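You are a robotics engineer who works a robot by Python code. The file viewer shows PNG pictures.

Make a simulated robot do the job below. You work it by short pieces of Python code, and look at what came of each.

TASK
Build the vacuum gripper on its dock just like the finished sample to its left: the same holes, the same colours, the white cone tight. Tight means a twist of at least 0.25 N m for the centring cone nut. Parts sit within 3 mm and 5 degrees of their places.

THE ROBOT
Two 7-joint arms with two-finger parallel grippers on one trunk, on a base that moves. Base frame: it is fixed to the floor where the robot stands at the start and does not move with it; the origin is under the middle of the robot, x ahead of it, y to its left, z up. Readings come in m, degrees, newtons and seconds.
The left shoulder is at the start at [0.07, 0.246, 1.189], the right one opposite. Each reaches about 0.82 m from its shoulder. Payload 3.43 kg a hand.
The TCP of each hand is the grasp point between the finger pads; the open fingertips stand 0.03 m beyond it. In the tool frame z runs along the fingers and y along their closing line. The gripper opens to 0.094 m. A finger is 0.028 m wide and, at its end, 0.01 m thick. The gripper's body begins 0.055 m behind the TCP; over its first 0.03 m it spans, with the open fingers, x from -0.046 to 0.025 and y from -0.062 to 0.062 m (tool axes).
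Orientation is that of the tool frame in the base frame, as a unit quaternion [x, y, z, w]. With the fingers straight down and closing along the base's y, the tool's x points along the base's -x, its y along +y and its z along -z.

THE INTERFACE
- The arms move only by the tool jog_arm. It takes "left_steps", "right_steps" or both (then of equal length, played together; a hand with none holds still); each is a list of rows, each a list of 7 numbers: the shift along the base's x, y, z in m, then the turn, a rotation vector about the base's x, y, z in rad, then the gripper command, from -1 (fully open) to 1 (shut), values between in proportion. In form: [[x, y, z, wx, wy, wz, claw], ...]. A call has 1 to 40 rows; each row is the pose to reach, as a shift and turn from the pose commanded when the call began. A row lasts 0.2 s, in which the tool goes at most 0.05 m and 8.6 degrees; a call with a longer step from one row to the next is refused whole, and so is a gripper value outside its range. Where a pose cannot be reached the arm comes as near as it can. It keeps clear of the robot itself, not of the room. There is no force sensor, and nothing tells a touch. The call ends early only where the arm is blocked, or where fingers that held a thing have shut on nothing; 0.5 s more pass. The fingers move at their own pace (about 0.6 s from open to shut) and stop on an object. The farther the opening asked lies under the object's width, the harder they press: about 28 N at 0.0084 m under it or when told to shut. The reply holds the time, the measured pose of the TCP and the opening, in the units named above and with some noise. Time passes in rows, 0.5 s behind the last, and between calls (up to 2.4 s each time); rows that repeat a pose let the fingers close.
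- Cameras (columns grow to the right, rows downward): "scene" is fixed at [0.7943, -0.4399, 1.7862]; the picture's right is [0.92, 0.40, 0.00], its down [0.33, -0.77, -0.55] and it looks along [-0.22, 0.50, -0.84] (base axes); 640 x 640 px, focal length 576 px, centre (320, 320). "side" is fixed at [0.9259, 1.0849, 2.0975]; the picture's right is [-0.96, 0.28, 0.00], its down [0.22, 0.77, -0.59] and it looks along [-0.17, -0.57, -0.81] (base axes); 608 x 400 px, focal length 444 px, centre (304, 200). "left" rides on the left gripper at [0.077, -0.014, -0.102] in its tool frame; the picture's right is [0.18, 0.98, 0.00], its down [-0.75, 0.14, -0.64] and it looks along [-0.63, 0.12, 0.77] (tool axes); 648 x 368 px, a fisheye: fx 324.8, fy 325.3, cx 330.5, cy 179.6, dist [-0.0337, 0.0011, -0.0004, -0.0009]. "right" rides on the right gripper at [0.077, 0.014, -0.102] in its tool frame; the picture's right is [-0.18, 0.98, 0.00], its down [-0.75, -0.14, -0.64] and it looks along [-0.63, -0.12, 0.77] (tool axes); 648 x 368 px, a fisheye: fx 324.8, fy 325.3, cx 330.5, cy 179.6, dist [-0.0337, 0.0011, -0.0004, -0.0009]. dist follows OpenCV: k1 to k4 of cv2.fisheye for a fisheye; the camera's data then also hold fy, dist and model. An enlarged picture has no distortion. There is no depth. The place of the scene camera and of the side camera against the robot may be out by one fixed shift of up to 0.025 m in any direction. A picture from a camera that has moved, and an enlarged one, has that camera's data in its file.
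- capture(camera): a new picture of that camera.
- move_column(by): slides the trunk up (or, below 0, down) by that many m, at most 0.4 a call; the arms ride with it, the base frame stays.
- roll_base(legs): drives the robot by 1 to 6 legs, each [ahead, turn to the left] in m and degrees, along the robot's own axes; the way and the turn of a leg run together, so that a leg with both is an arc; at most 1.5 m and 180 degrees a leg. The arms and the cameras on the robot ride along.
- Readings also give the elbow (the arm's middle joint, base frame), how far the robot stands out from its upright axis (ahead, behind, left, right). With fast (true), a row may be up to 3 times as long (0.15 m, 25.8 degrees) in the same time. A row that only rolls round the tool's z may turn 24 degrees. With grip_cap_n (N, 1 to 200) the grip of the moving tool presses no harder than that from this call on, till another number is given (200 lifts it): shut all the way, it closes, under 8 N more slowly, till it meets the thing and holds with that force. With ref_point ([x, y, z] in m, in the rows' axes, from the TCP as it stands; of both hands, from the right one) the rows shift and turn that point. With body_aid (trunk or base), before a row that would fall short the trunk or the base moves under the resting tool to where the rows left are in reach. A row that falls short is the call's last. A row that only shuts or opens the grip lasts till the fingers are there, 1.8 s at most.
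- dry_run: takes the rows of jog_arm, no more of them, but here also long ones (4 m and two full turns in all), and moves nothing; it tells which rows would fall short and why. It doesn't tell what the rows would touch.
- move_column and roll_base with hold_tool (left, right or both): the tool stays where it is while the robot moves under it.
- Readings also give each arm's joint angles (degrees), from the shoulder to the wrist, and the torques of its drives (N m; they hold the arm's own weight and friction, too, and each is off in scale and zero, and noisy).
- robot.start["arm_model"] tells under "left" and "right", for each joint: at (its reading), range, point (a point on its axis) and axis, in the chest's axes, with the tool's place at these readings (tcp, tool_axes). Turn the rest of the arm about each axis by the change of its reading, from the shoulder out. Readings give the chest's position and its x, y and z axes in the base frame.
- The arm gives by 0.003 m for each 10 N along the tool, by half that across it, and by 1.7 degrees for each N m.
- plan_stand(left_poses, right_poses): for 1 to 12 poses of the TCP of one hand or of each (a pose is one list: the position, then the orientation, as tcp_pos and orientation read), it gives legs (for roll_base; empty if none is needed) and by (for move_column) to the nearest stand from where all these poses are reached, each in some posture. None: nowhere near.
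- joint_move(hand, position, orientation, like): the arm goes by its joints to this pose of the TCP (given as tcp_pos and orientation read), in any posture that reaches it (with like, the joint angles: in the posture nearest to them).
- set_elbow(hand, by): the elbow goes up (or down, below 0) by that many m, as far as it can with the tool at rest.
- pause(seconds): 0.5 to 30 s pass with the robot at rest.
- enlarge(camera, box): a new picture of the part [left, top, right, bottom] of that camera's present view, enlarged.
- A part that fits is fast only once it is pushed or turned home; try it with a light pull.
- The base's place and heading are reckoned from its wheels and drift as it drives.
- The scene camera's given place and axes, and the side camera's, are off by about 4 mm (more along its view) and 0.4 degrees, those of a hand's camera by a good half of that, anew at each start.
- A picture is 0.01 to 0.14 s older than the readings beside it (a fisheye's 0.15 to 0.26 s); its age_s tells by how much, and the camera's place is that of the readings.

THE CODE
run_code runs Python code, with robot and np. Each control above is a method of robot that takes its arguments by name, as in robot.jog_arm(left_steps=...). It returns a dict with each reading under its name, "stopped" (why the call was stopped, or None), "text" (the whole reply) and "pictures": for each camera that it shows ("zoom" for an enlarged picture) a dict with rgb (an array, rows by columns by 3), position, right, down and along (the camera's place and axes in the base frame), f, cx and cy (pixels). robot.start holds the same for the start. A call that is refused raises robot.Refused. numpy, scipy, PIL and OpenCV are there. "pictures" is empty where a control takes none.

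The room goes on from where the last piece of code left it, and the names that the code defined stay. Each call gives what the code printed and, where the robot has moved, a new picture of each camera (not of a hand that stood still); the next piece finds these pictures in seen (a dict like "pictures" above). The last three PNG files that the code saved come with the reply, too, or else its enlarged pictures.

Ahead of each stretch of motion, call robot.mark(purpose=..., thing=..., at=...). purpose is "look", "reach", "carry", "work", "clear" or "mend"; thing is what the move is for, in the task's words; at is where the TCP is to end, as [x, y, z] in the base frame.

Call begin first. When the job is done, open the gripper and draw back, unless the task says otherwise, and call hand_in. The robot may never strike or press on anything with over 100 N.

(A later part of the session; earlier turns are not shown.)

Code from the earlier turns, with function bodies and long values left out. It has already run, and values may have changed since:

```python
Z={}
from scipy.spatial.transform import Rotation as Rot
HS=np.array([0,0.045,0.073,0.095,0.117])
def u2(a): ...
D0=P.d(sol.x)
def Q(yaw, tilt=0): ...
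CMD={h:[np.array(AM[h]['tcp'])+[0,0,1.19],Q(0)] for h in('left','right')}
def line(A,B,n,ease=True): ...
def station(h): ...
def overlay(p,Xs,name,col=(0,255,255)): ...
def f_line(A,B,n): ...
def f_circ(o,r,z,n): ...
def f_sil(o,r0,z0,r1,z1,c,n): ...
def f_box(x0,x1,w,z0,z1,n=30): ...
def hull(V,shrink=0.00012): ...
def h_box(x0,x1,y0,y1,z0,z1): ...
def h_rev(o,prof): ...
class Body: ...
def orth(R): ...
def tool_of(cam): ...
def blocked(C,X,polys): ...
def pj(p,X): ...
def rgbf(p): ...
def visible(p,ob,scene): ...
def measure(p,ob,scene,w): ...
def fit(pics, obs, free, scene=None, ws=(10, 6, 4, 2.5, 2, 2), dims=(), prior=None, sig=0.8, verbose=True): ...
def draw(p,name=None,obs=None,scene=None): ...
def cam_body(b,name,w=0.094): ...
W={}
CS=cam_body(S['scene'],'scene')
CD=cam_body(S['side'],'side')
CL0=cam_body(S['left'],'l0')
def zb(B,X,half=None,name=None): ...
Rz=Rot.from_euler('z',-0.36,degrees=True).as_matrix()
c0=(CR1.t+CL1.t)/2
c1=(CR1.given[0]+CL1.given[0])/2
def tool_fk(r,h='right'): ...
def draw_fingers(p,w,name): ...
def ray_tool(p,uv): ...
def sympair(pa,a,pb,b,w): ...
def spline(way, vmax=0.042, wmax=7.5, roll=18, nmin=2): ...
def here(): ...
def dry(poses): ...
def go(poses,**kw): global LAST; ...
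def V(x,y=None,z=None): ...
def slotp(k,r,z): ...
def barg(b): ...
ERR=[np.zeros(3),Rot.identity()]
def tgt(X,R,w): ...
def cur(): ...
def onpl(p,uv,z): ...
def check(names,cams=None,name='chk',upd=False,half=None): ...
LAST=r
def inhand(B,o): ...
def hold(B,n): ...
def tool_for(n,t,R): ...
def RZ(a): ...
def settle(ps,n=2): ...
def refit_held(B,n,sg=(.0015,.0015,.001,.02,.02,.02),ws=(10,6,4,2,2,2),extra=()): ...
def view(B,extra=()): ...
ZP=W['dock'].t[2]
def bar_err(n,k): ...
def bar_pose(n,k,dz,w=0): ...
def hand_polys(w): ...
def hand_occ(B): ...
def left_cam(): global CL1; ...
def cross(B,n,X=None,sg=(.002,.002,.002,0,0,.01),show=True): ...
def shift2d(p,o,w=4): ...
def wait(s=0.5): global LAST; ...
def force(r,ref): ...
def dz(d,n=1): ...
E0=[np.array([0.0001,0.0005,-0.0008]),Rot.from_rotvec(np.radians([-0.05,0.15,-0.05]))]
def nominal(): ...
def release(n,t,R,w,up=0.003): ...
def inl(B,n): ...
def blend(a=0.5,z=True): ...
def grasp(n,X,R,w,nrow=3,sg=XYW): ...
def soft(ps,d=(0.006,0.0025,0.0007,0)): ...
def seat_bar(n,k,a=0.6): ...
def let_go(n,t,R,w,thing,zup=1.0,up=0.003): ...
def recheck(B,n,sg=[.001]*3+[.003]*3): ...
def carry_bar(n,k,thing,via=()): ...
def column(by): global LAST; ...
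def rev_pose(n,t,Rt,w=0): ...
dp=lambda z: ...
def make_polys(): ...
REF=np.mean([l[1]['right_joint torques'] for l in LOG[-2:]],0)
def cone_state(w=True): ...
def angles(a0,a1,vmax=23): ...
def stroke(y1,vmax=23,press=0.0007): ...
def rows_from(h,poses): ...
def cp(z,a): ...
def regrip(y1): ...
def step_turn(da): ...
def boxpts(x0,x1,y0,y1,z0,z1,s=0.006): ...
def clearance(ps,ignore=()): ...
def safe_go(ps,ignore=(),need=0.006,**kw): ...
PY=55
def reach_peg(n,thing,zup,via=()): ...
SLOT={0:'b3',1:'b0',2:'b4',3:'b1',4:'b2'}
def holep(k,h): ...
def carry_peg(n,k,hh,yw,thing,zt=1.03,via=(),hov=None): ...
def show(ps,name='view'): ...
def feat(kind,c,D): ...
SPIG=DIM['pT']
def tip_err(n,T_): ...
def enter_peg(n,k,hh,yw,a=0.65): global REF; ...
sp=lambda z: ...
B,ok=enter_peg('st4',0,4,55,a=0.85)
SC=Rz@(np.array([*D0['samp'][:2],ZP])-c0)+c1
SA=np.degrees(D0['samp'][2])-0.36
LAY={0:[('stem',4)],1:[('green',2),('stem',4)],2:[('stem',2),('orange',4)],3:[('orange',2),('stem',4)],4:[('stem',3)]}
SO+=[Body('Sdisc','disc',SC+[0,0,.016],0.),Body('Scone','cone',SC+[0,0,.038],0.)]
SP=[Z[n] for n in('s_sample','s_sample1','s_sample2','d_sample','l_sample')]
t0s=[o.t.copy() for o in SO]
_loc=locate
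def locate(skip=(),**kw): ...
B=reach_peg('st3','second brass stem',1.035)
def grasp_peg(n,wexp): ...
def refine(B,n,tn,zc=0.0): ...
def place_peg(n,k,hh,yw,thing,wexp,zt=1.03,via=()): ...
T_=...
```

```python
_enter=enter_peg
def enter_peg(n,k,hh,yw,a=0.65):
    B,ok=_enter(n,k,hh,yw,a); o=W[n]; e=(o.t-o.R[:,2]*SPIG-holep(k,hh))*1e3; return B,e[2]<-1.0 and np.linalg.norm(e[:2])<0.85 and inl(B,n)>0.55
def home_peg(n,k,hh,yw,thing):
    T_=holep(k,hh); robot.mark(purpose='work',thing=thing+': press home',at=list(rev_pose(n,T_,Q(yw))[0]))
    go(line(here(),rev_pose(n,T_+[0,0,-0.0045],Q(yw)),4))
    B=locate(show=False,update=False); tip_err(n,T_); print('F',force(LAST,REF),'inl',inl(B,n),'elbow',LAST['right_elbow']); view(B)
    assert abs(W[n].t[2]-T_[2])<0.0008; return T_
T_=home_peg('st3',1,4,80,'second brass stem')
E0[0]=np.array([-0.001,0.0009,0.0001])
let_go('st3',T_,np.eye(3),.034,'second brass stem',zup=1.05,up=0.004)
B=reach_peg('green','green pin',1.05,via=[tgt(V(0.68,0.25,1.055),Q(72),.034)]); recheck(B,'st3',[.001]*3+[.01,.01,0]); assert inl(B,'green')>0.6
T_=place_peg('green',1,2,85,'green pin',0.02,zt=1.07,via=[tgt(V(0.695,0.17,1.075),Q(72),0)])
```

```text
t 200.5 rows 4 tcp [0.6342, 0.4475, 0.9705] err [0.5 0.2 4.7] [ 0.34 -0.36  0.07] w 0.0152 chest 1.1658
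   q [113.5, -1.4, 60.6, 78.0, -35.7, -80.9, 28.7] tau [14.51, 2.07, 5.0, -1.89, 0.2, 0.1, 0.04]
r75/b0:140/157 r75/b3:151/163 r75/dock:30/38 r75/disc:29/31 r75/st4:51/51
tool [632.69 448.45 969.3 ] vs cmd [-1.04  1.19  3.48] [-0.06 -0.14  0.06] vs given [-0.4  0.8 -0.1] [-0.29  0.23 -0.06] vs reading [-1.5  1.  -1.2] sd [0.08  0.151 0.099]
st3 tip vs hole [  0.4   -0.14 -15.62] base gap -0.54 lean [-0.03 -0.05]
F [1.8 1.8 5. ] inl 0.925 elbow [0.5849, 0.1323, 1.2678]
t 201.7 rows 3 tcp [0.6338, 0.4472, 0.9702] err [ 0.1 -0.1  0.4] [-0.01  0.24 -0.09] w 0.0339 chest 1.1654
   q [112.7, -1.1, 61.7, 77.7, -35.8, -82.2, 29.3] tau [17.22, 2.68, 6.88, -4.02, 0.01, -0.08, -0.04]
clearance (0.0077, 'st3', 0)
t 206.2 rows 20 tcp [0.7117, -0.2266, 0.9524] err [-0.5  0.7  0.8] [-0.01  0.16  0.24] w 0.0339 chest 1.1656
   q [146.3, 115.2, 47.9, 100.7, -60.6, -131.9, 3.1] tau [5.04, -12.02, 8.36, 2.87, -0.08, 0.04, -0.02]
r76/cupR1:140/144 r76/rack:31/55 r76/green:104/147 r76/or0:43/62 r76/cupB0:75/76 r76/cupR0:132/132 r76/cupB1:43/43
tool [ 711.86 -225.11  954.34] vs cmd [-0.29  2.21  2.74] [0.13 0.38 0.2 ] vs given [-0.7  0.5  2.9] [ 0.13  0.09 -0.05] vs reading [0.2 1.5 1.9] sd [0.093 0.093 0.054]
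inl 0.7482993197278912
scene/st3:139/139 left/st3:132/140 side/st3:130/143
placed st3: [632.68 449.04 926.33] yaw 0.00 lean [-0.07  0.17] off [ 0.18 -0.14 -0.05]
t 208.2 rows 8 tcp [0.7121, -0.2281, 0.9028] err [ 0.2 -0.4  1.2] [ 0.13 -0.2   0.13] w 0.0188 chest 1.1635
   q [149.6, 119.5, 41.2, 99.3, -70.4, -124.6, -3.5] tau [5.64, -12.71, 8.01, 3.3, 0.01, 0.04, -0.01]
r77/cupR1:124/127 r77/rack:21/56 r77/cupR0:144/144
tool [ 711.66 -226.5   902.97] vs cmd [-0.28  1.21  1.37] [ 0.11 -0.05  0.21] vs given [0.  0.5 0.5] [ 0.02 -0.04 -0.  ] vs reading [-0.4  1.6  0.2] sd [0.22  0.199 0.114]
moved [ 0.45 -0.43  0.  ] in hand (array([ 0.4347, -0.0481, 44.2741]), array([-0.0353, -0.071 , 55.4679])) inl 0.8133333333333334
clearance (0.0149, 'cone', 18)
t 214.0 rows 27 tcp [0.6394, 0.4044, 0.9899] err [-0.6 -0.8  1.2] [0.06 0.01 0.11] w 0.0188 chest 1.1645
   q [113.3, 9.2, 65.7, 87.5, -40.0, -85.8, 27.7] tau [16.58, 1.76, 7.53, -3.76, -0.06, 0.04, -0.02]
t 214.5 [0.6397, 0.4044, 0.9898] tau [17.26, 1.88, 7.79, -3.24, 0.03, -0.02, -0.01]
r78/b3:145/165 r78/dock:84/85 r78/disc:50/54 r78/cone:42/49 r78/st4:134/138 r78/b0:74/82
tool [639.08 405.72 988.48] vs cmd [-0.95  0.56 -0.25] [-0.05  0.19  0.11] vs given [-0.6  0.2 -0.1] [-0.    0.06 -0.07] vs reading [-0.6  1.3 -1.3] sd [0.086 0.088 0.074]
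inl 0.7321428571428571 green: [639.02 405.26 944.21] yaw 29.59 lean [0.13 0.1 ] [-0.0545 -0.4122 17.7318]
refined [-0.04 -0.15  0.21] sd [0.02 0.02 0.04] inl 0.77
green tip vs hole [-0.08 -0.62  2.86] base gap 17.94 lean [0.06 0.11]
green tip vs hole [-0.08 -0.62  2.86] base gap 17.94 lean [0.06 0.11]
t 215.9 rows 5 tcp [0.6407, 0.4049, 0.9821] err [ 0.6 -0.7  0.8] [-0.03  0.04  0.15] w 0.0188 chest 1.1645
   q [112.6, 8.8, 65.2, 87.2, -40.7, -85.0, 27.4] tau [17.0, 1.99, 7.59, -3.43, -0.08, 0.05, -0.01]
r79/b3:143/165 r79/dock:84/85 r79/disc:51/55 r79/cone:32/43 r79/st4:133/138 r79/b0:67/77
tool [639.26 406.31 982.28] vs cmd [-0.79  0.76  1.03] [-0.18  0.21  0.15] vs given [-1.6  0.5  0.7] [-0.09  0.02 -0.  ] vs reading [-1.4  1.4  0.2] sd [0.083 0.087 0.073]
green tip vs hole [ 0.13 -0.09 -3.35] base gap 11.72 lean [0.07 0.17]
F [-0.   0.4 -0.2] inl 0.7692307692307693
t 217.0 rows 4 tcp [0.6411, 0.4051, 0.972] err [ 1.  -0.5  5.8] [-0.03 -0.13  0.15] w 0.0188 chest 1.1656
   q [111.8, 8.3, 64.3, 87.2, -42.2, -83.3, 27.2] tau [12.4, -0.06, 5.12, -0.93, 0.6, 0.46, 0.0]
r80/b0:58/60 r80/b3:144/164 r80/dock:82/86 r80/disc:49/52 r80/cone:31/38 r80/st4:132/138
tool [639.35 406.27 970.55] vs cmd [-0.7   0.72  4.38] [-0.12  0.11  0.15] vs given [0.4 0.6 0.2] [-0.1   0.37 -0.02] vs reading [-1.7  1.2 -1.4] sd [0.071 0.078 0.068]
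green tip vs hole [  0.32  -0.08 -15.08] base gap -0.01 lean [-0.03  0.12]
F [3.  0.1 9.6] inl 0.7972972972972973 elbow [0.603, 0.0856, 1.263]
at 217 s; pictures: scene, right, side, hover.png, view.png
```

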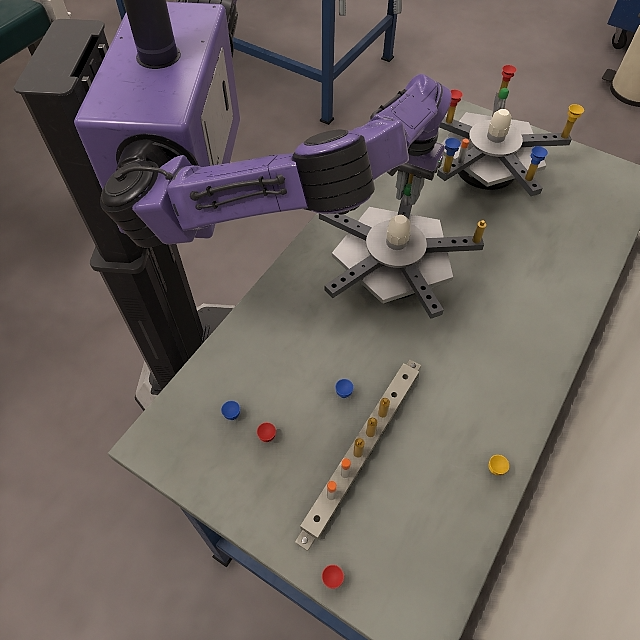

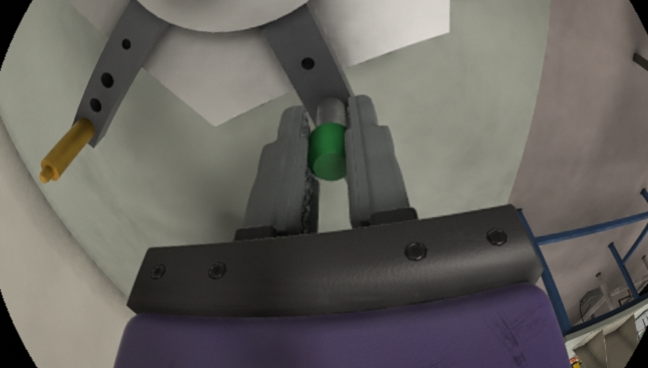

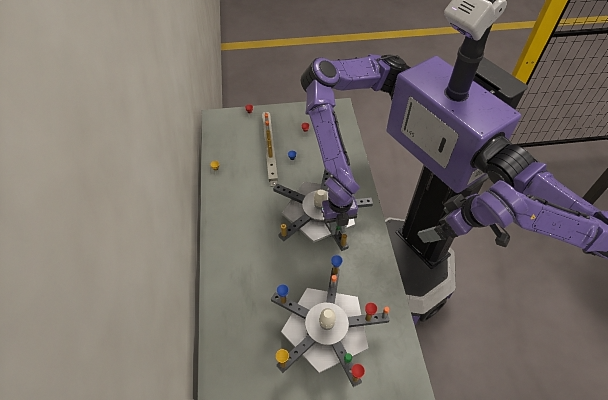

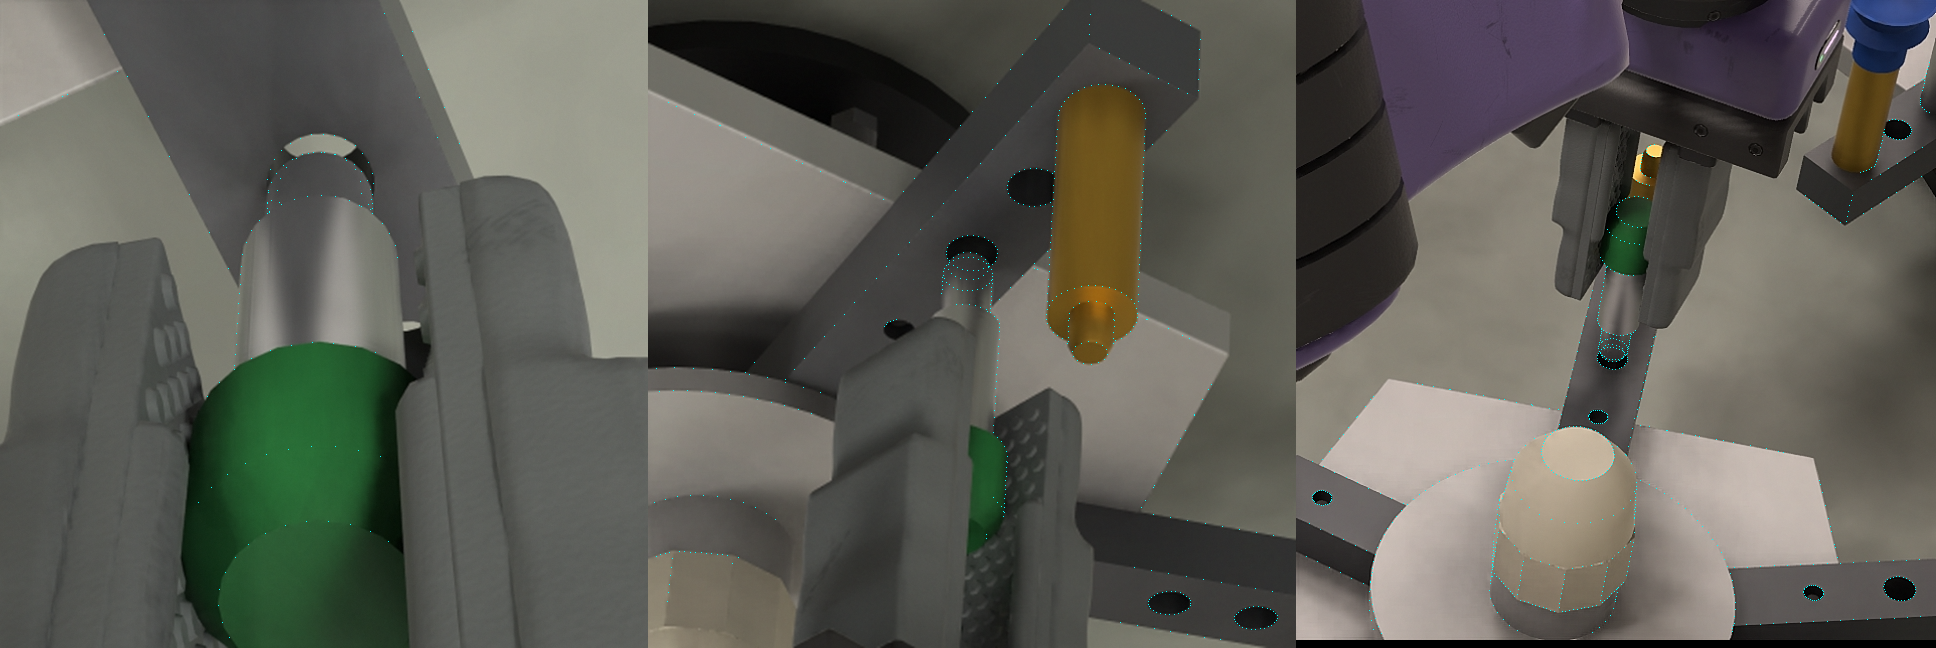

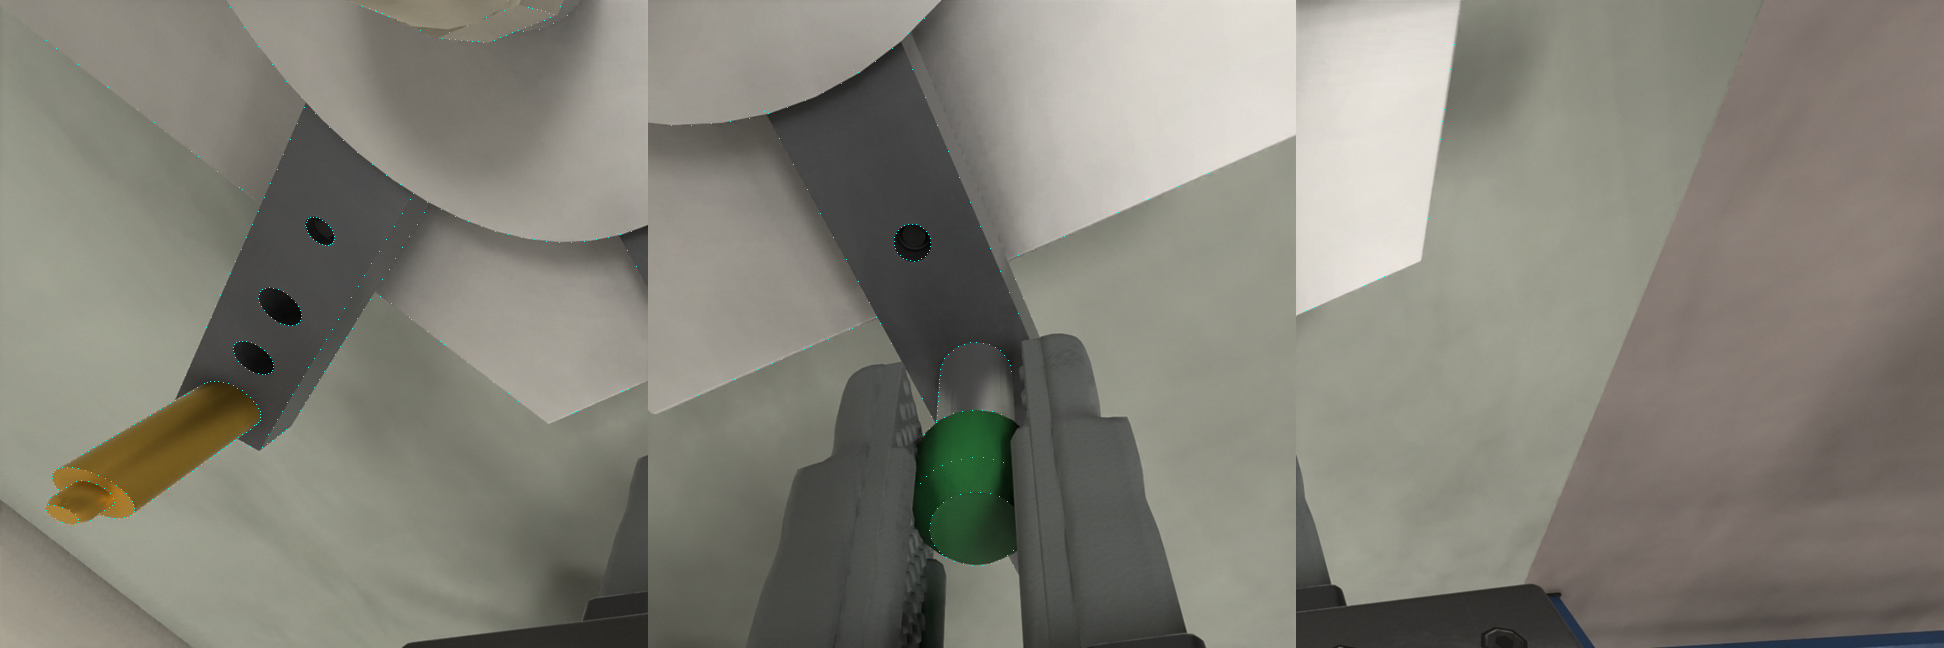

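```python
let_go('green',T_,np.eye(3),.036,'green pin',zup=1.05,up=0.004)
B=reach_peg('st2','third brass stem',1.055,via=[tgt(V(0.69,0.23,1.055),Q(72),.034)]); recheck(B,'green',[.001]*3+[.01,.01,0]); assert inl(B,'st2')>0.6
T_=place_peg('st2',2,2,25,'third brass stem',0.016,zt=1.03,via=[tgt(V(0.66,0.11,1.03),Q(44),0)])
let_go('st2',T_,np.eye(3),.034,'third brass stem',zup=1.035,up=0.004)
B=reach_peg('or1','first orange pin',1.04); recheck(B,'st2',[.001]*3+[.01,.01,0]); assert inl(B,'or1')>0.6
T_=place_peg('or1',2,4,15,'first orange pin',0.014,zt=1.055,via=[tgt(V(0.64,0.06,1.04),Q(38),0)])
```

```text
t 218.1 rows 3 tcp [0.6415, 0.4066, 0.9697] err [ 1.4  1.  -0.5] [-0.03 -0.13  0.15] w 0.0358 chest 1.1644
   q [112.0, 8.2, 64.2, 87.2, -42.1, -83.2, 27.3] tau [17.28, 1.83, 7.47, -3.25, 0.07, -0.05, 0.0]
clearance (0.0071, 'green', 0)
t 221.6 rows 15 tcp [0.747, -0.0219, 0.9513] err [ 0.4 -1.7 -0.3] [0.15 0.11 0.08] w 0.0358 chest 1.1651
   q [130.7, 80.5, 42.2, 109.3, -57.0, -97.0, 18.8] tau [10.54, -6.47, 8.55, -0.09, -0.1, 0.0, 0.03]
r81/rack:60/74 r81/cupY:132/132 r81/st0:132/144 r81/st1:139/154 r81/cupB1:145/148 r81/st2:123/144 r81/b1:68/70 r81/dock:1/8
tool [746.6  -19.87 951.65] vs cmd [-0.01  0.33  0.05] [0.08 0.28 0.12] vs given [-0.8  0.  -0.7] [0.05 0.12 0.  ] vs reading [-0.4  2.   0.4] sd [0.045 0.047 0.053]
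inl 0.9166666666666666
scene/green:118/153 left/green:122/153 side/green:132/158
placed green: [639.29 405.61 926.53] yaw 0.00 lean [-0.09  0.16] off [ 0.24 -0.09  0.06]
t 223.6 rows 8 tcp [0.747, -0.0207, 0.9029] err [ 0.7 -0.7  1.3] [0.11 0.02 0.1 ] w 0.0152 chest 1.1647
   q [122.3, 79.0, 42.8, 108.1, -63.5, -87.4, 15.5] tau [11.04, -6.3, 8.34, -0.13, -0.04, -0.05, -0.02]
r82/rack:56/82 r82/cupY:17/17 r82/st0:136/147 r82/st1:190/220 r82/cupB1:110/114
tool [745.67 -19.38 901.51] vs cmd [-0.64  0.65 -0.09] [0.14 0.28 0.15] vs given [-1.   0.3 -1. ] [ 0.07  0.19 -0.02] vs reading [-1.3  1.3 -1.4] sd [0.054 0.062 0.038]
moved [ 0.04 -0.25 -0.  ] in hand (array([ 0.1345, -0.2037, 42.8078]), array([ 0.1566,  0.0335, 55.4382])) inl 0.9444444444444444
clearance (0.015, 'st1', 2)
t 228.0 rows 20 tcp [0.5454, 0.3113, 0.9887] err [ 0.4 -0.4  1.2] [-0.02  0.21  0.13] w 0.0152 chest 1.1644
   q [128.3, 21.1, 59.3, 120.7, -43.2, -72.4, 96.5] tau [12.68, 1.55, 6.31, -3.12, -0.04, 0.09, -0.03]
t 228.5 [0.5454, 0.3114, 0.9887] tau [13.16, 2.45, 6.46, -3.37, -0.01, 0.03, 0.02]
r83/b1:197/197 r83/b2:9/9 r83/dock:34/80 r83/disc:73/75 r83/b4:124/155
tool [543.88 312.42 988.09] vs cmd [-1.15  0.67  0.56] [0.05 0.35 0.08] vs given [-2.8  0.4 -1. ] [ 0.08  0.02 -0.12] vs reading [-1.5  1.  -0.6] sd [0.122 0.135 0.119]
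inl 0.9259259259259259 st2: [543.55 312.28 945.28] yaw -30.41 lean [ 0.29 -0.01] [-0.3742 -0.225  18.534 ]
refined [ 0.09  0.11 -0.12] sd [0.03 0.03 0.05] inl 0.93
st2 tip vs hole [-0.42 -0.12  3.33] base gap 18.4 lean [ 0.41 -0.02]
st2 tip vs hole [-0.42 -0.12  3.33] base gap 18.4 lean [ 0.41 -0.02]
t 229.8 rows 5 tcp [0.544, 0.3115, 0.9788] err [-1.  -0.3 -1.1] [ 0.24 -0.02  0.24] w 0.0152 chest 1.1644
   q [128.0, 20.5, 58.4, 121.2, -45.3, -70.8, 97.0] tau [13.4, 1.26, 6.48, -2.65, 0.08, 0.11, 0.06]
r84/b1:197/197 r84/b2:5/5 r84/dock:36/79 r84/disc:68/70 r84/b4:125/151
tool [544.12 312.5  980.83] vs cmd [-0.88  0.68  0.98] [0.26 0.2  0.07] vs given [-2.  -0.4  1.3] [ 0.11  0.09 -0.02] vs reading [0.1 1.  2. ] sd [0.117 0.127 0.118]
st2 tip vs hole [ 0.24  0.11 -3.89] base gap 11.19 lean [-0.04 -0.22]
F [ 1.4  0.7 -1.1] inl 0.9629629629629629
t 230.8 rows 4 tcp [0.5444, 0.3112, 0.9693] err [-0.6 -0.6  4.5] [ 0.13 -0.04  0.24] w 0.0152 chest 1.1647
   q [126.9, 19.5, 57.4, 120.6, -46.9, -69.3, 96.7] tau [10.25, -0.31, 3.53, -2.06, -0.11, 0.36, 0.07]
r85/b1:197/197 r85/dock:34/75 r85/disc:56/57 r85/b4:111/136
tool [544.13 312.72 969.64] vs cmd [-0.86  0.9   4.87] [0.15 0.23 0.07] vs given [-3.   1.2  1.4] [ 0.    0.06 -0.06] vs reading [-0.3  1.5  0.3] sd [0.119 0.123 0.123]
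st2 tip vs hole [  0.23   0.22 -15.08] base gap 0.0 lean [-0.01 -0.11]
F [-0.2 -1.5 11.6] inl 0.9444444444444444 elbow [0.5819, 0.0207, 1.3229]
t 231.9 rows 3 tcp [0.5453, 0.313, 0.9694] err [0.3 1.2 0.6] [0.1  0.07 0.24] w 0.0341 chest 1.1658
   q [126.2, 19.8, 57.8, 120.9, -47.6, -69.7, 97.6] tau [13.21, 1.53, 6.49, -2.66, 0.05, -0.08, -0.05]
clearance (0.0071, 'st2', 1)
t 235.6 rows 16 tcp [0.7267, -0.146, 0.9524] err [ 0.7 -1.5  0.8] [-0.11  0.36  0.08] w 0.0341 chest 1.1647
   q [149.0, 106.9, 37.6, 106.9, -59.4, -123.6, 12.8] tau [6.87, -11.02, 8.49, 2.2, -0.11, 0.0, -0.02]
r86/rack:63/71 r86/cupR1:105/107 r86/or0:134/151 r86/or1:116/134 r86/st0:51/57 r86/cupR0:61/61 r86/cupB1:138/138
tool [ 726.13 -142.92  954.65] vs cmd [0.17 1.6  3.05] [-0.02  0.61  0.17] vs given [-0.9  1.1  4. ] [0.18 0.37 0.1 ] vs reading [-0.6  3.1  2.3] sd [0.075 0.052 0.03 ]
inl 0.9402985074626866
scene/st2:139/140 left/st2:133/139 side/st2:132/140
placed st2: [544.14 312.68 926.79] yaw 0.00 lean [ 0.   -0.03] off [0.19 0.17 0.03]
t 237.7 rows 8 tcp [0.7269, -0.1435, 0.9012] err [ 1.3  1.2 -0.4] [-0.13  0.01  0.12] w 0.0132 chest 1.1647
   q [149.4, 109.1, 30.5, 105.8, -68.9, -113.5, 6.4] tau [7.29, -11.83, 8.49, 2.27, -0.02, -0.05, -0.03]
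r87/rack:75/107 r87/cupR1:89/90 r87/or0:178/199 r87/cupR0:50/51 r87/cupB1:89/89
tool [ 725.86 -143.26  900.82] vs cmd [ 0.25  1.47 -0.78] [-0.03  0.2   0.23] vs given [-0.6  1.4 -0.5] [-0.1   0.17 -0.08] vs reading [-1.   0.2 -0.4] sd [0.055 0.034 0.022]
moved [ 0.45 -0.39 -0.  ] in hand (array([ 0.8475, -0.0209, 42.1218]), array([-0.0724,  0.0058, 55.4988])) inl 1.0
clearance (0.0155, 'st0', 0)
t 242.8 rows 24 tcp [0.5038, 0.3177, 0.9872] err [ 1.4 -1.4  0.3] [ 0.15 -0.16 -0.01] w 0.0132 chest 1.1647
   q [131.4, 16.1, 60.7, 124.6, -42.8, -68.1, 111.8] tau [11.5, 2.15, 5.81, -3.55, -0.08, 0.07, -0.05]
t 243.3 [0.5038, 0.3177, 0.9872] tau [12.29, 2.84, 5.75, -3.5, -0.02, 0.0, 0.0]
r88/b1:191/191 r88/dock:5/41 r88/b4:48/54 r88/st2:9/9
tool [501.42 318.86 987.15] vs cmd [-0.94 -0.29  0.28] [0.21 0.15 0.05] vs given [-2.   1.1  1.4] [ 0.07  0.09 -0.08] vs reading [-2.4  1.2 -0.1] sd [0.202 0.249 0.383]
inl 0.8333333333333334 or1: [500.55 318.68 945.03] yaw -40.51 lean [ 0.09 -0.16] [-0.0077 -1.0683 18.2605]
refined [ 0.34 -0.04 -0.43] sd [0.04 0.04 0.05] inl 0.83
or1 tip vs hole [ 0.28 -1.08  2.77] base gap 17.85 lean [ 0.21 -0.03]
or1 tip vs hole [ 0.28 -1.08  2.77] base gap 17.85 lean [ 0.21 -0.03]
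t 244.8 rows 5 tcp [0.5025, 0.3186, 0.9807] err [ 0.6 -1.2  1.1] [ 0.01  0.01 -0.02] w 0.0132 chest 1.1648
   q [130.9, 15.2, 60.1, 124.3, -43.8, -67.1, 111.9] tau [12.03, 2.56, 5.59, -3.54, -0.09, 0.09, -0.02]
r89/b1:188/188 r89/dock:3/37 r89/b4:44/51
tool [501.13 320.2  980.65] vs cmd [-0.76  0.37  1.  ] [0.11 0.33 0.03] vs given [-1.5  0.4 -0.7] [ 0.14  0.09 -0.09] vs reading [-1.4  1.6 -0. ] sd [0.206 0.297 0.423]
or1 tip vs hole [-0.02  0.18 -3.69] base gap 11.38 lean [0.23 0.04]
F [-0.4  0.3 -0. ] inl 0.9473684210526315
t 245.9 rows 4 tcp [0.5027, 0.3188, 0.9689] err [ 0.8 -1.   4.3] [-0.09 -0.12 -0.01] w 0.0132 chest 1.1649
   q [130.0, 13.9, 58.8, 124.0, -45.9, -65.2, 112.1] tau [10.07, 0.43, 4.32, -1.95, -0.05, 0.59, 0.03]
r90/b1:169/169 r90/dock:2/31 r90/b4:32/32
tool [501.53 320.27 969.04] vs cmd [-0.36  0.43  4.47] [0.05 0.41 0.03] vs given [-0.4  0.2  1.9] [0.11 0.39 0.02] vs reading [-1.2  1.5  0.1] sd [0.224 0.296 0.45 ]
or1 tip vs hole [  0.29   0.19 -15.3 ] base gap -0.22 lean [0.31 0.1 ]
F [ 1.7 -0.9  8.1] inl 0.9130434782608695 elbow [0.5716, 0.0432, 1.339]
at 246 s; pictures: scene, right, side, hover.png, view.png
```

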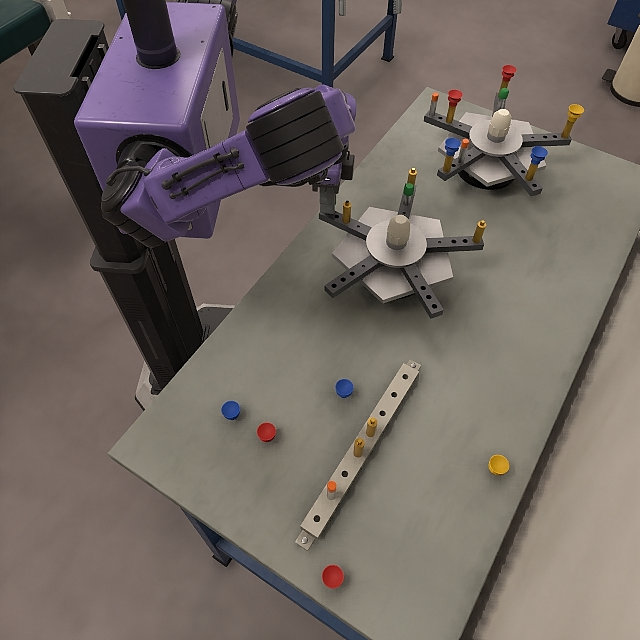

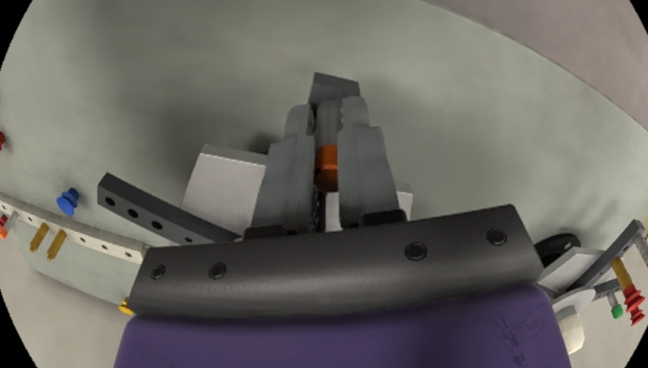

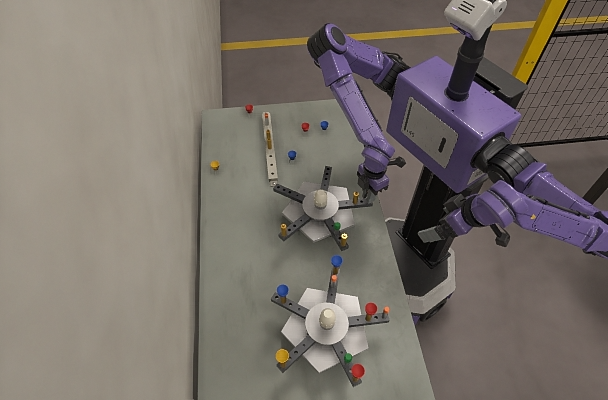

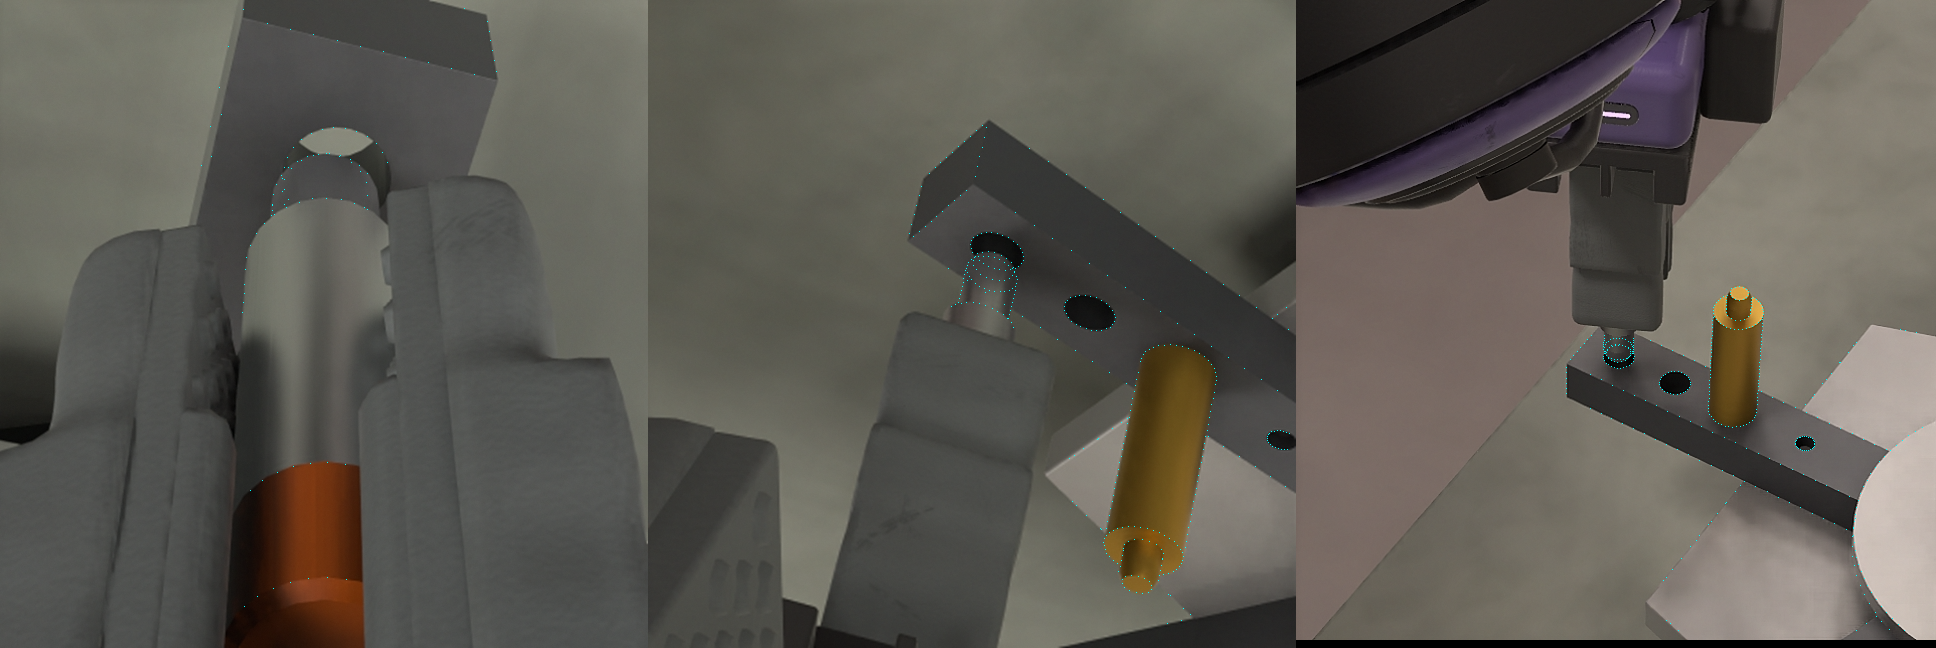

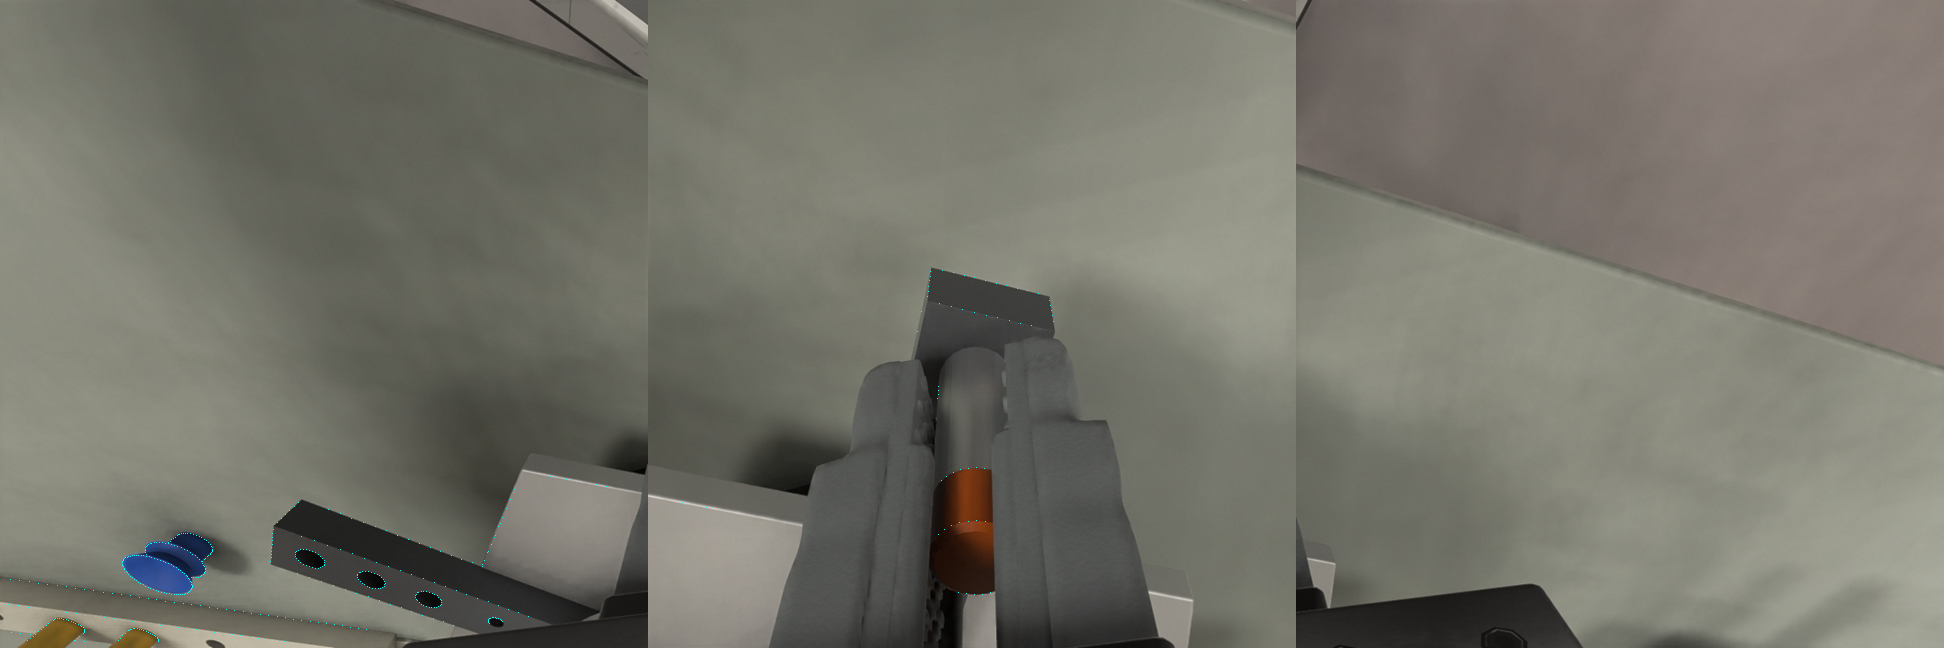

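```python
E0[0]=np.array([-0.0007,0.0007,0.0001])
let_go('or1',T_,np.eye(3),.034,'first orange pin',zup=1.04,up=0.004)
B=reach_peg('or0','second orange pin',1.045,via=[tgt(V(0.63,0.08,1.025),Q(35),.034)]); recheck(B,'or1',[.001]*3+[.01,.01,0]); assert inl(B,'or0')>0.6
T_=place_peg('or0',3,2,55,'second orange pin',0.014,zt=1.025)
let_go('or0',T_,np.eye(3),.034,'second orange pin',zup=1.035,up=0.004)
B=reach_peg('st0','fourth brass stem',1.04); recheck(B,'or0',[.001]*3+[.01,.01,0]); assert inl(B,'st0')>0.6
T_=place_peg('st0',3,4,55,'fourth brass stem',0.016,zt=1.025)
let_go('st0',T_,np.eye(3),.034,'fourth brass stem',zup=1.035,up=0.004)
B=reach_peg('st1','fifth brass stem',1.04); recheck(B,'st0',[.001]*3+[.01,.01,0]); assert inl(B,'st1')>0.6
T_=place_peg('st1',4,3,55,'fifth brass stem',0.016,zt=1.025)
```

```text
[-1.3  0.8  1.3] sd [0.059 0.053 0.036]
or0 tip vs hole [-0.2   0.07 -2.18] base gap 12.9 lean [0.02 0.02]
F [1.1 0.3 1.2] inl 0.8974358974358975
t 260.1 rows 4 tcp [0.605, 0.195, 0.9694] err [ 0.2 -0.   4.5] [ 0.3  -0.12  0.11] w 0.013 chest 1.165
   q [124.9, 49.4, 53.3, 129.5, -54.1, -82.5, 58.2] tau [8.98, -2.11, 3.68, -0.66, 0.1, -0.09, -0.02]
r95/b1:92/124 r95/b2:67/67 r95/dock:38/72 r95/cupB1:65/67 r95/b4:132/143 r95/disc:39/39 r95/or1:110/126 r95/st2:45/45
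tool [604.16 195.46 969.31] vs cmd [-0.67  0.43  4.45] [ 0.17 -0.    0.08] vs given [-1.8  1.1 -0.1] [ 0.04 -0.01  0.04] vs reading [-0.8  0.5 -0.1] sd [0.061 0.051 0.036]
or0 tip vs hole [ -0.23  -0.07 -15.18] base gap -0.1 lean [-0.1  -0.08]
F [1.2 2.3 9.2] inl 0.9722222222222222 elbow [0.5735, -0.1218, 1.2684]
t 261.0 rows 3 tcp [0.6061, 0.1928, 0.9688] err [ 1.3 -2.2 -0.1] [ 0.25 -0.02  0.11] w 0.0341 chest 1.1648
   q [125.1, 49.5, 53.2, 129.7, -54.2, -82.5, 58.2] tau [12.54, -1.44, 6.91, -1.98, 0.03, -0.1, -0.07]
clearance (0.0088, 'or0', 1)
t 263.8 rows 12 tcp [0.7303, -0.105, 0.9532] err [-2.2 -2.2  1.6] [-0.11  0.11 -0.02] w 0.0341 chest 1.1649
   q [137.7, 98.2, 42.5, 109.2, -59.0, -112.3, 14.0] tau [7.76, -9.73, 8.49, 0.94, -0.07, 0.01, -0.01]
r96/rack:75/82 r96/st0:112/144 r96/st1:50/56 r96/cupB1:129/131
tool [ 730.23 -104.97  954.76] vs cmd [-2.31 -2.15  3.16] [ 0.22  0.32 -0.14] vs given [-0.5 -1.   2.1] [ 0.25  0.18 -0.17] vs reading [-0.1  0.   1.6] sd [0.205 0.144 0.169]
inl 0.8541666666666666
scene/or0:121/136 left/or0:110/126 side/or0:95/136
placed or0: [602.78 193.23 926.43] yaw -0.00 lean [-0.23 -0.26] off [-0.26 -0.09  0.08]
t 265.9 rows 8 tcp [0.7349, -0.1032, 0.9019] err [ 1.9 -1.2  0.3] [-0.05  0.19 -0.08] w 0.0149 chest 1.1649
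   q [134.9, 95.5, 35.7, 107.4, -66.5, -98.8, 8.2] tau [8.9, -9.91, 8.65, 0.73, -0.03, -0.04, 0.03]
r97/rack:83/109 r97/cupB1:140/140
tool [ 732.68 -101.75  901.29] vs cmd [-0.34  0.22 -0.31] [-0.12  0.34 -0.14] vs given [-0.5  0.9  0.8] [-0.07  0.11  0.04] vs reading [-2.2  1.5 -0.6] sd [0.284 0.239 0.228]
moved [ 0.52 -0.28  0.  ] in hand (array([ 0.4926, -0.1524, 42.5982]), array([ 0.0338,  0.1361, 55.2211])) inl 0.8518518518518519
clearance (0.0144, 'st1', 0)
t 269.9 rows 18 tcp [0.5833, 0.154, 0.9874] err [-0.2 -0.2  0.7] [-0.02  0.   -0.02] w 0.0149 chest 1.1647
   q [129.9, 60.3, 52.2, 137.9, -52.1, -89.7, 59.9] tau [10.11, -3.11, 6.53, -1.54, -0.08, 0.04, -0.05]
t 270.4 [0.5834, 0.154, 0.9871] tau [10.45, -2.97, 6.7, -1.15, 0.01, -0.06, -0.02]
r98/b2:4/4 r98/rack:73/102 r98/cupB1:127/130 r98/st1:33/43 r98/b1:44/57 r98/dock:17/33 r98/b4:86/86 r98/or1:29/35 r98/st2:14/14
tool [582.54 155.65 986.23] vs cmd [-0.96  1.42 -0.47] [-0.01  0.13 -0.02] vs given [-1.1  0.2  0.7] [ 0.1   0.1  -0.01] vs reading [-0.9  1.7 -0.9] sd [0.127 0.099 0.078]
inl 0.8875 st0: [582.25 155.05 943.63] yaw -0.30 lean [0.08 0.06] [-0.318   0.6814 17.5077]
refined [-0.15 -0.01  0.22] sd [0.04 0.04 0.05] inl 0.9
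st0 tip vs hole [-0.34  0.65  2.65] base gap 17.73 lean [0.09 0.09]
st0 tip vs hole [-0.34  0.65  2.65] base gap 17.73 lean [0.09 0.09]
t 271.7 rows 5 tcp [0.5843, 0.1537, 0.9793] err [ 0.7 -0.1 -0. ] [-0.18  0.01 -0.07] w 0.0149 chest 1.1647
   q [129.0, 60.1, 51.6, 137.9, -53.7, -88.8, 59.7] tau [10.12, -3.4, 6.67, -1.27, -0.09, 0.1, -0.04]
r99/rack:76/101 r99/cupB1:129/130 r99/st1:31/37 r99/b1:39/50 r99/dock:19/32 r99/b4:62/62 r99/or1:22/27
tool [582.92 155.14 980.41] vs cmd [-0.72  1.35  1.07] [-0.08  0.15 -0.08] vs given [-1.   0.2  1.3] [ 0.16  0.06 -0.02] vs reading [-1.4  1.4  1.1] sd [0.128 0.098 0.079]
st0 tip vs hole [ 0.15  0.04 -3.15] base gap 11.93 lean [0.04 0.06]
F [ 0.  -1.3  1. ] inl 0.9629629629629629
t 272.8 rows 4 tcp [0.5836, 0.1544, 0.9678] err [-0.   0.6  3.5] [ 0.24 -0.29 -0.07] w 0.0149 chest 1.1653
   q [127.6, 60.1, 50.6, 137.9, -56.9, -86.9, 59.4] tau [6.38, -3.23, 2.27, 0.38, 0.35, -0.01, 0.06]
r100/rack:71/97 r100/cupB1:130/131 r100/st1:18/21 r100/b1:34/35 r100/dock:18/31 r100/b4:32/32 r100/or1:8/10
tool [583.13 155.   968.17] vs cmd [-0.52  1.21  3.91] [ 0.05  0.05 -0.07] vs given [-0.7 -0.2  1.3] [-0.02  0.28  0.1 ] vs reading [-0.5  0.6  0.4] sd [0.124 0.1   0.078]
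st0 tip vs hole [  0.46   0.02 -15.39] base gap -0.31 lean [-0.07 -0.06]
F [ 2.4  2.8 12.2] inl 0.9230769230769231 elbow [0.5471, -0.1693, 1.2515]
t 273.6 rows 3 tcp [0.5833, 0.1541, 0.9682] err [-0.3  0.3 -0.1] [-0.02 -0.04 -0.07] w 0.0341 chest 1.1654
   q [127.9, 59.9, 50.5, 137.9, -56.2, -87.1, 59.4] tau [10.84, -3.11, 6.5, -0.95, 0.06, -0.12, 0.02]
clearance (0.0072, 'st0', 1)
t 276.3 rows 11 tcp [0.7393, -0.06, 0.9532] err [-0.1  1.4  1.6] [-0.16  0.21 -0.02] w 0.0341 chest 1.1651
   q [135.4, 88.2, 40.4, 109.5, -57.7, -103.6, 16.8] tau [9.08, -8.08, 8.77, 0.22, -0.09, 0.01, -0.03]
r101/rack:73/83 r101/cupY:2/3 r101/st1:119/144 r101/cupB1:115/118 r101/or0:4/15
tool [739.8  -58.49 956.24] vs cmd [0.37 2.94 4.64] [-0.28  0.53 -0.15] vs given [-0.8  1.9  4.2] [-0.21  0.24 -0.11] vs reading [0.5 1.5 3. ] sd [0.23  0.142 0.15 ]
inl 0.9375
scene/st0:119/121 left/st0:121/140 side/st0:121/121
placed st0: [582.94 154.47 926.1 ] yaw -0.00 lean [-0.24 -0.29] off [ 0.52  0.1  -0.02]
t 278.4 rows 8 tcp [0.7379, -0.0624, 0.9015] err [-1.2 -0.3 -0.1] [ 0.21 -0.05 -0.08] w 0.015 chest 1.1651
   q [130.7, 87.3, 36.3, 108.7, -65.3, -91.8, 11.8] tau [9.63, -7.46, 8.23, 0.26, -0.04, -0.09, 0.01]
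r102/rack:82/100 r102/cupB1:126/129
tool [737.8  -60.48 901.01] vs cmd [-1.3   1.62 -0.59] [-0.08  0.23 -0.12] vs given [-1.7 -0.1  1.1] [-0.    0.11  0.  ] vs reading [-0.1  1.9 -0.5] sd [0.289 0.251 0.214]
moved [-0.41  0.32 -0.  ] in hand (array([-0.3848, -0.3903, 42.319 ]), array([ 0.439 ,  0.008 , 55.2385])) inl 0.8888888888888888
clearance (0.0266, 'cupB1', 0)
t 282.0 rows 17 tcp [0.7517, 0.1981, 0.9868] err [ 0.8  1.1 -0. ] [-0.2  -0.05 -0.17] w 0.015 chest 1.1639
   q [120.9, 41.4, 52.9, 98.8, -43.7, -86.0, 35.2] tau [16.15, -1.52, 8.09, -2.14, -0.08, 0.04, -0.04]
t 282.5 [0.7516, 0.1979, 0.9868] tau [16.55, -1.58, 8.05, -2.9, 0.01, -0.08, 0.01]
r103/b2:206/219 r103/rack:35/38 r103/b3:57/57 r103/dock:64/69 r103/b0:7/7 r103/b1:38/53 r103/b4:19/19 r103/disc:156/170 r103/cone:172/201 r103/green:81/105 r103/st3:9/9
tool [750.38 198.5  987.16] vs cmd [-0.5   1.55  0.36] [-0.15 -0.03 -0.06] vs given [-0.8 -0.5  0.6] [-0.03 -0.    0.03] vs reading [-1.2  0.6  0.4] sd [0.068 0.047 0.039]
inl 0.8536585365853658 st1: [750.72 198.63 944.84] yaw -0.36 lean [-0.08  0.19] [ 0.2658  0.7044 18.333 ]
refined [-0.21 -0.07  0.05] sd [0.03 0.03 0.05] inl 0.89
st1 tip vs hole [0.04 0.73 3.34] base gap 18.42 lean [0.16 0.07]
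st1 tip vs hole [0.04 0.73 3.34] base gap 18.42 lean [0.16 0.07]
t 283.8 rows 5 tcp [0.7522, 0.1974, 0.979] err [ 1.4  1.  -0. ] [-0.36  0.18 -0.26] w 0.015 chest 1.1664
   q [118.8, 41.7, 54.1, 98.4, -45.1, -86.2, 35.6] tau [16.38, -2.24, 8.47, -2.7, -0.19, 0.48, 0.02]
r104/b2:175/199 r104/rack:31/38 r104/dock:41/61 r104/b0:5/5 r104/b1:46/52 r104/b3:30/30 r104/b4:12/12 r104/disc:154/170 r104/cone:167/195 r104/green:53/70 r104/st3:9/9
tool [750.93 197.97 980.33] vs cmd [0.18 1.55 1.28] [-0.23  0.29 -0.2 ] vs given [-1.6 -0.   1.8] [ 0.15  0.01 -0.04] vs reading [-1.3  0.6  1.3] sd [0.072 0.054 0.042]
st1 tip vs hole [ 0.46  0.19 -3.49] base gap 11.59 lean [0.28 0.16]
F [-1.6 -2.7  1.3] inl 0.9245283018867925
t 284.9 rows 4 tcp [0.7516, 0.1964, 0.9688] err [ 0.8 -0.   4.8] [-0.1  -0.07 -0.1 ] w 0.015 chest 1.1658
   q [117.9, 41.8, 53.6, 98.9, -46.9, -84.2, 35.2] tau [13.86, -2.74, 6.38, -1.86, 0.26, 0.12, 0.04]
r105/b2:136/167 r105/rack:34/37 r105/dock:34/49 r105/b1:42/51 r105/b3:11/12 r105/b4:6/6 r105/disc:143/154 r105/cone:158/185 r105/green:28/28 r105/st3:7/7
tool [750.26 197.96 968.57] vs cmd [-0.5   1.54  4.6 ] [-0.06  0.09 -0.2 ] vs given [-1.5  0.8 -0.6] [-0.02  0.19 -0.11] vs reading [-1.3  1.6 -0.2] sd [0.074 0.056 0.042]
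st1 tip vs hole [ -0.01   0.36 -15.24] base gap -0.17 lean [ 0.08 -0.02]
F [-0.2 -2.1  6.4] inl 0.9210526315789473 elbow [0.5975, -0.0833, 1.2554]
at 285 s; pictures: scene, right, side, hover.png, view.png
```

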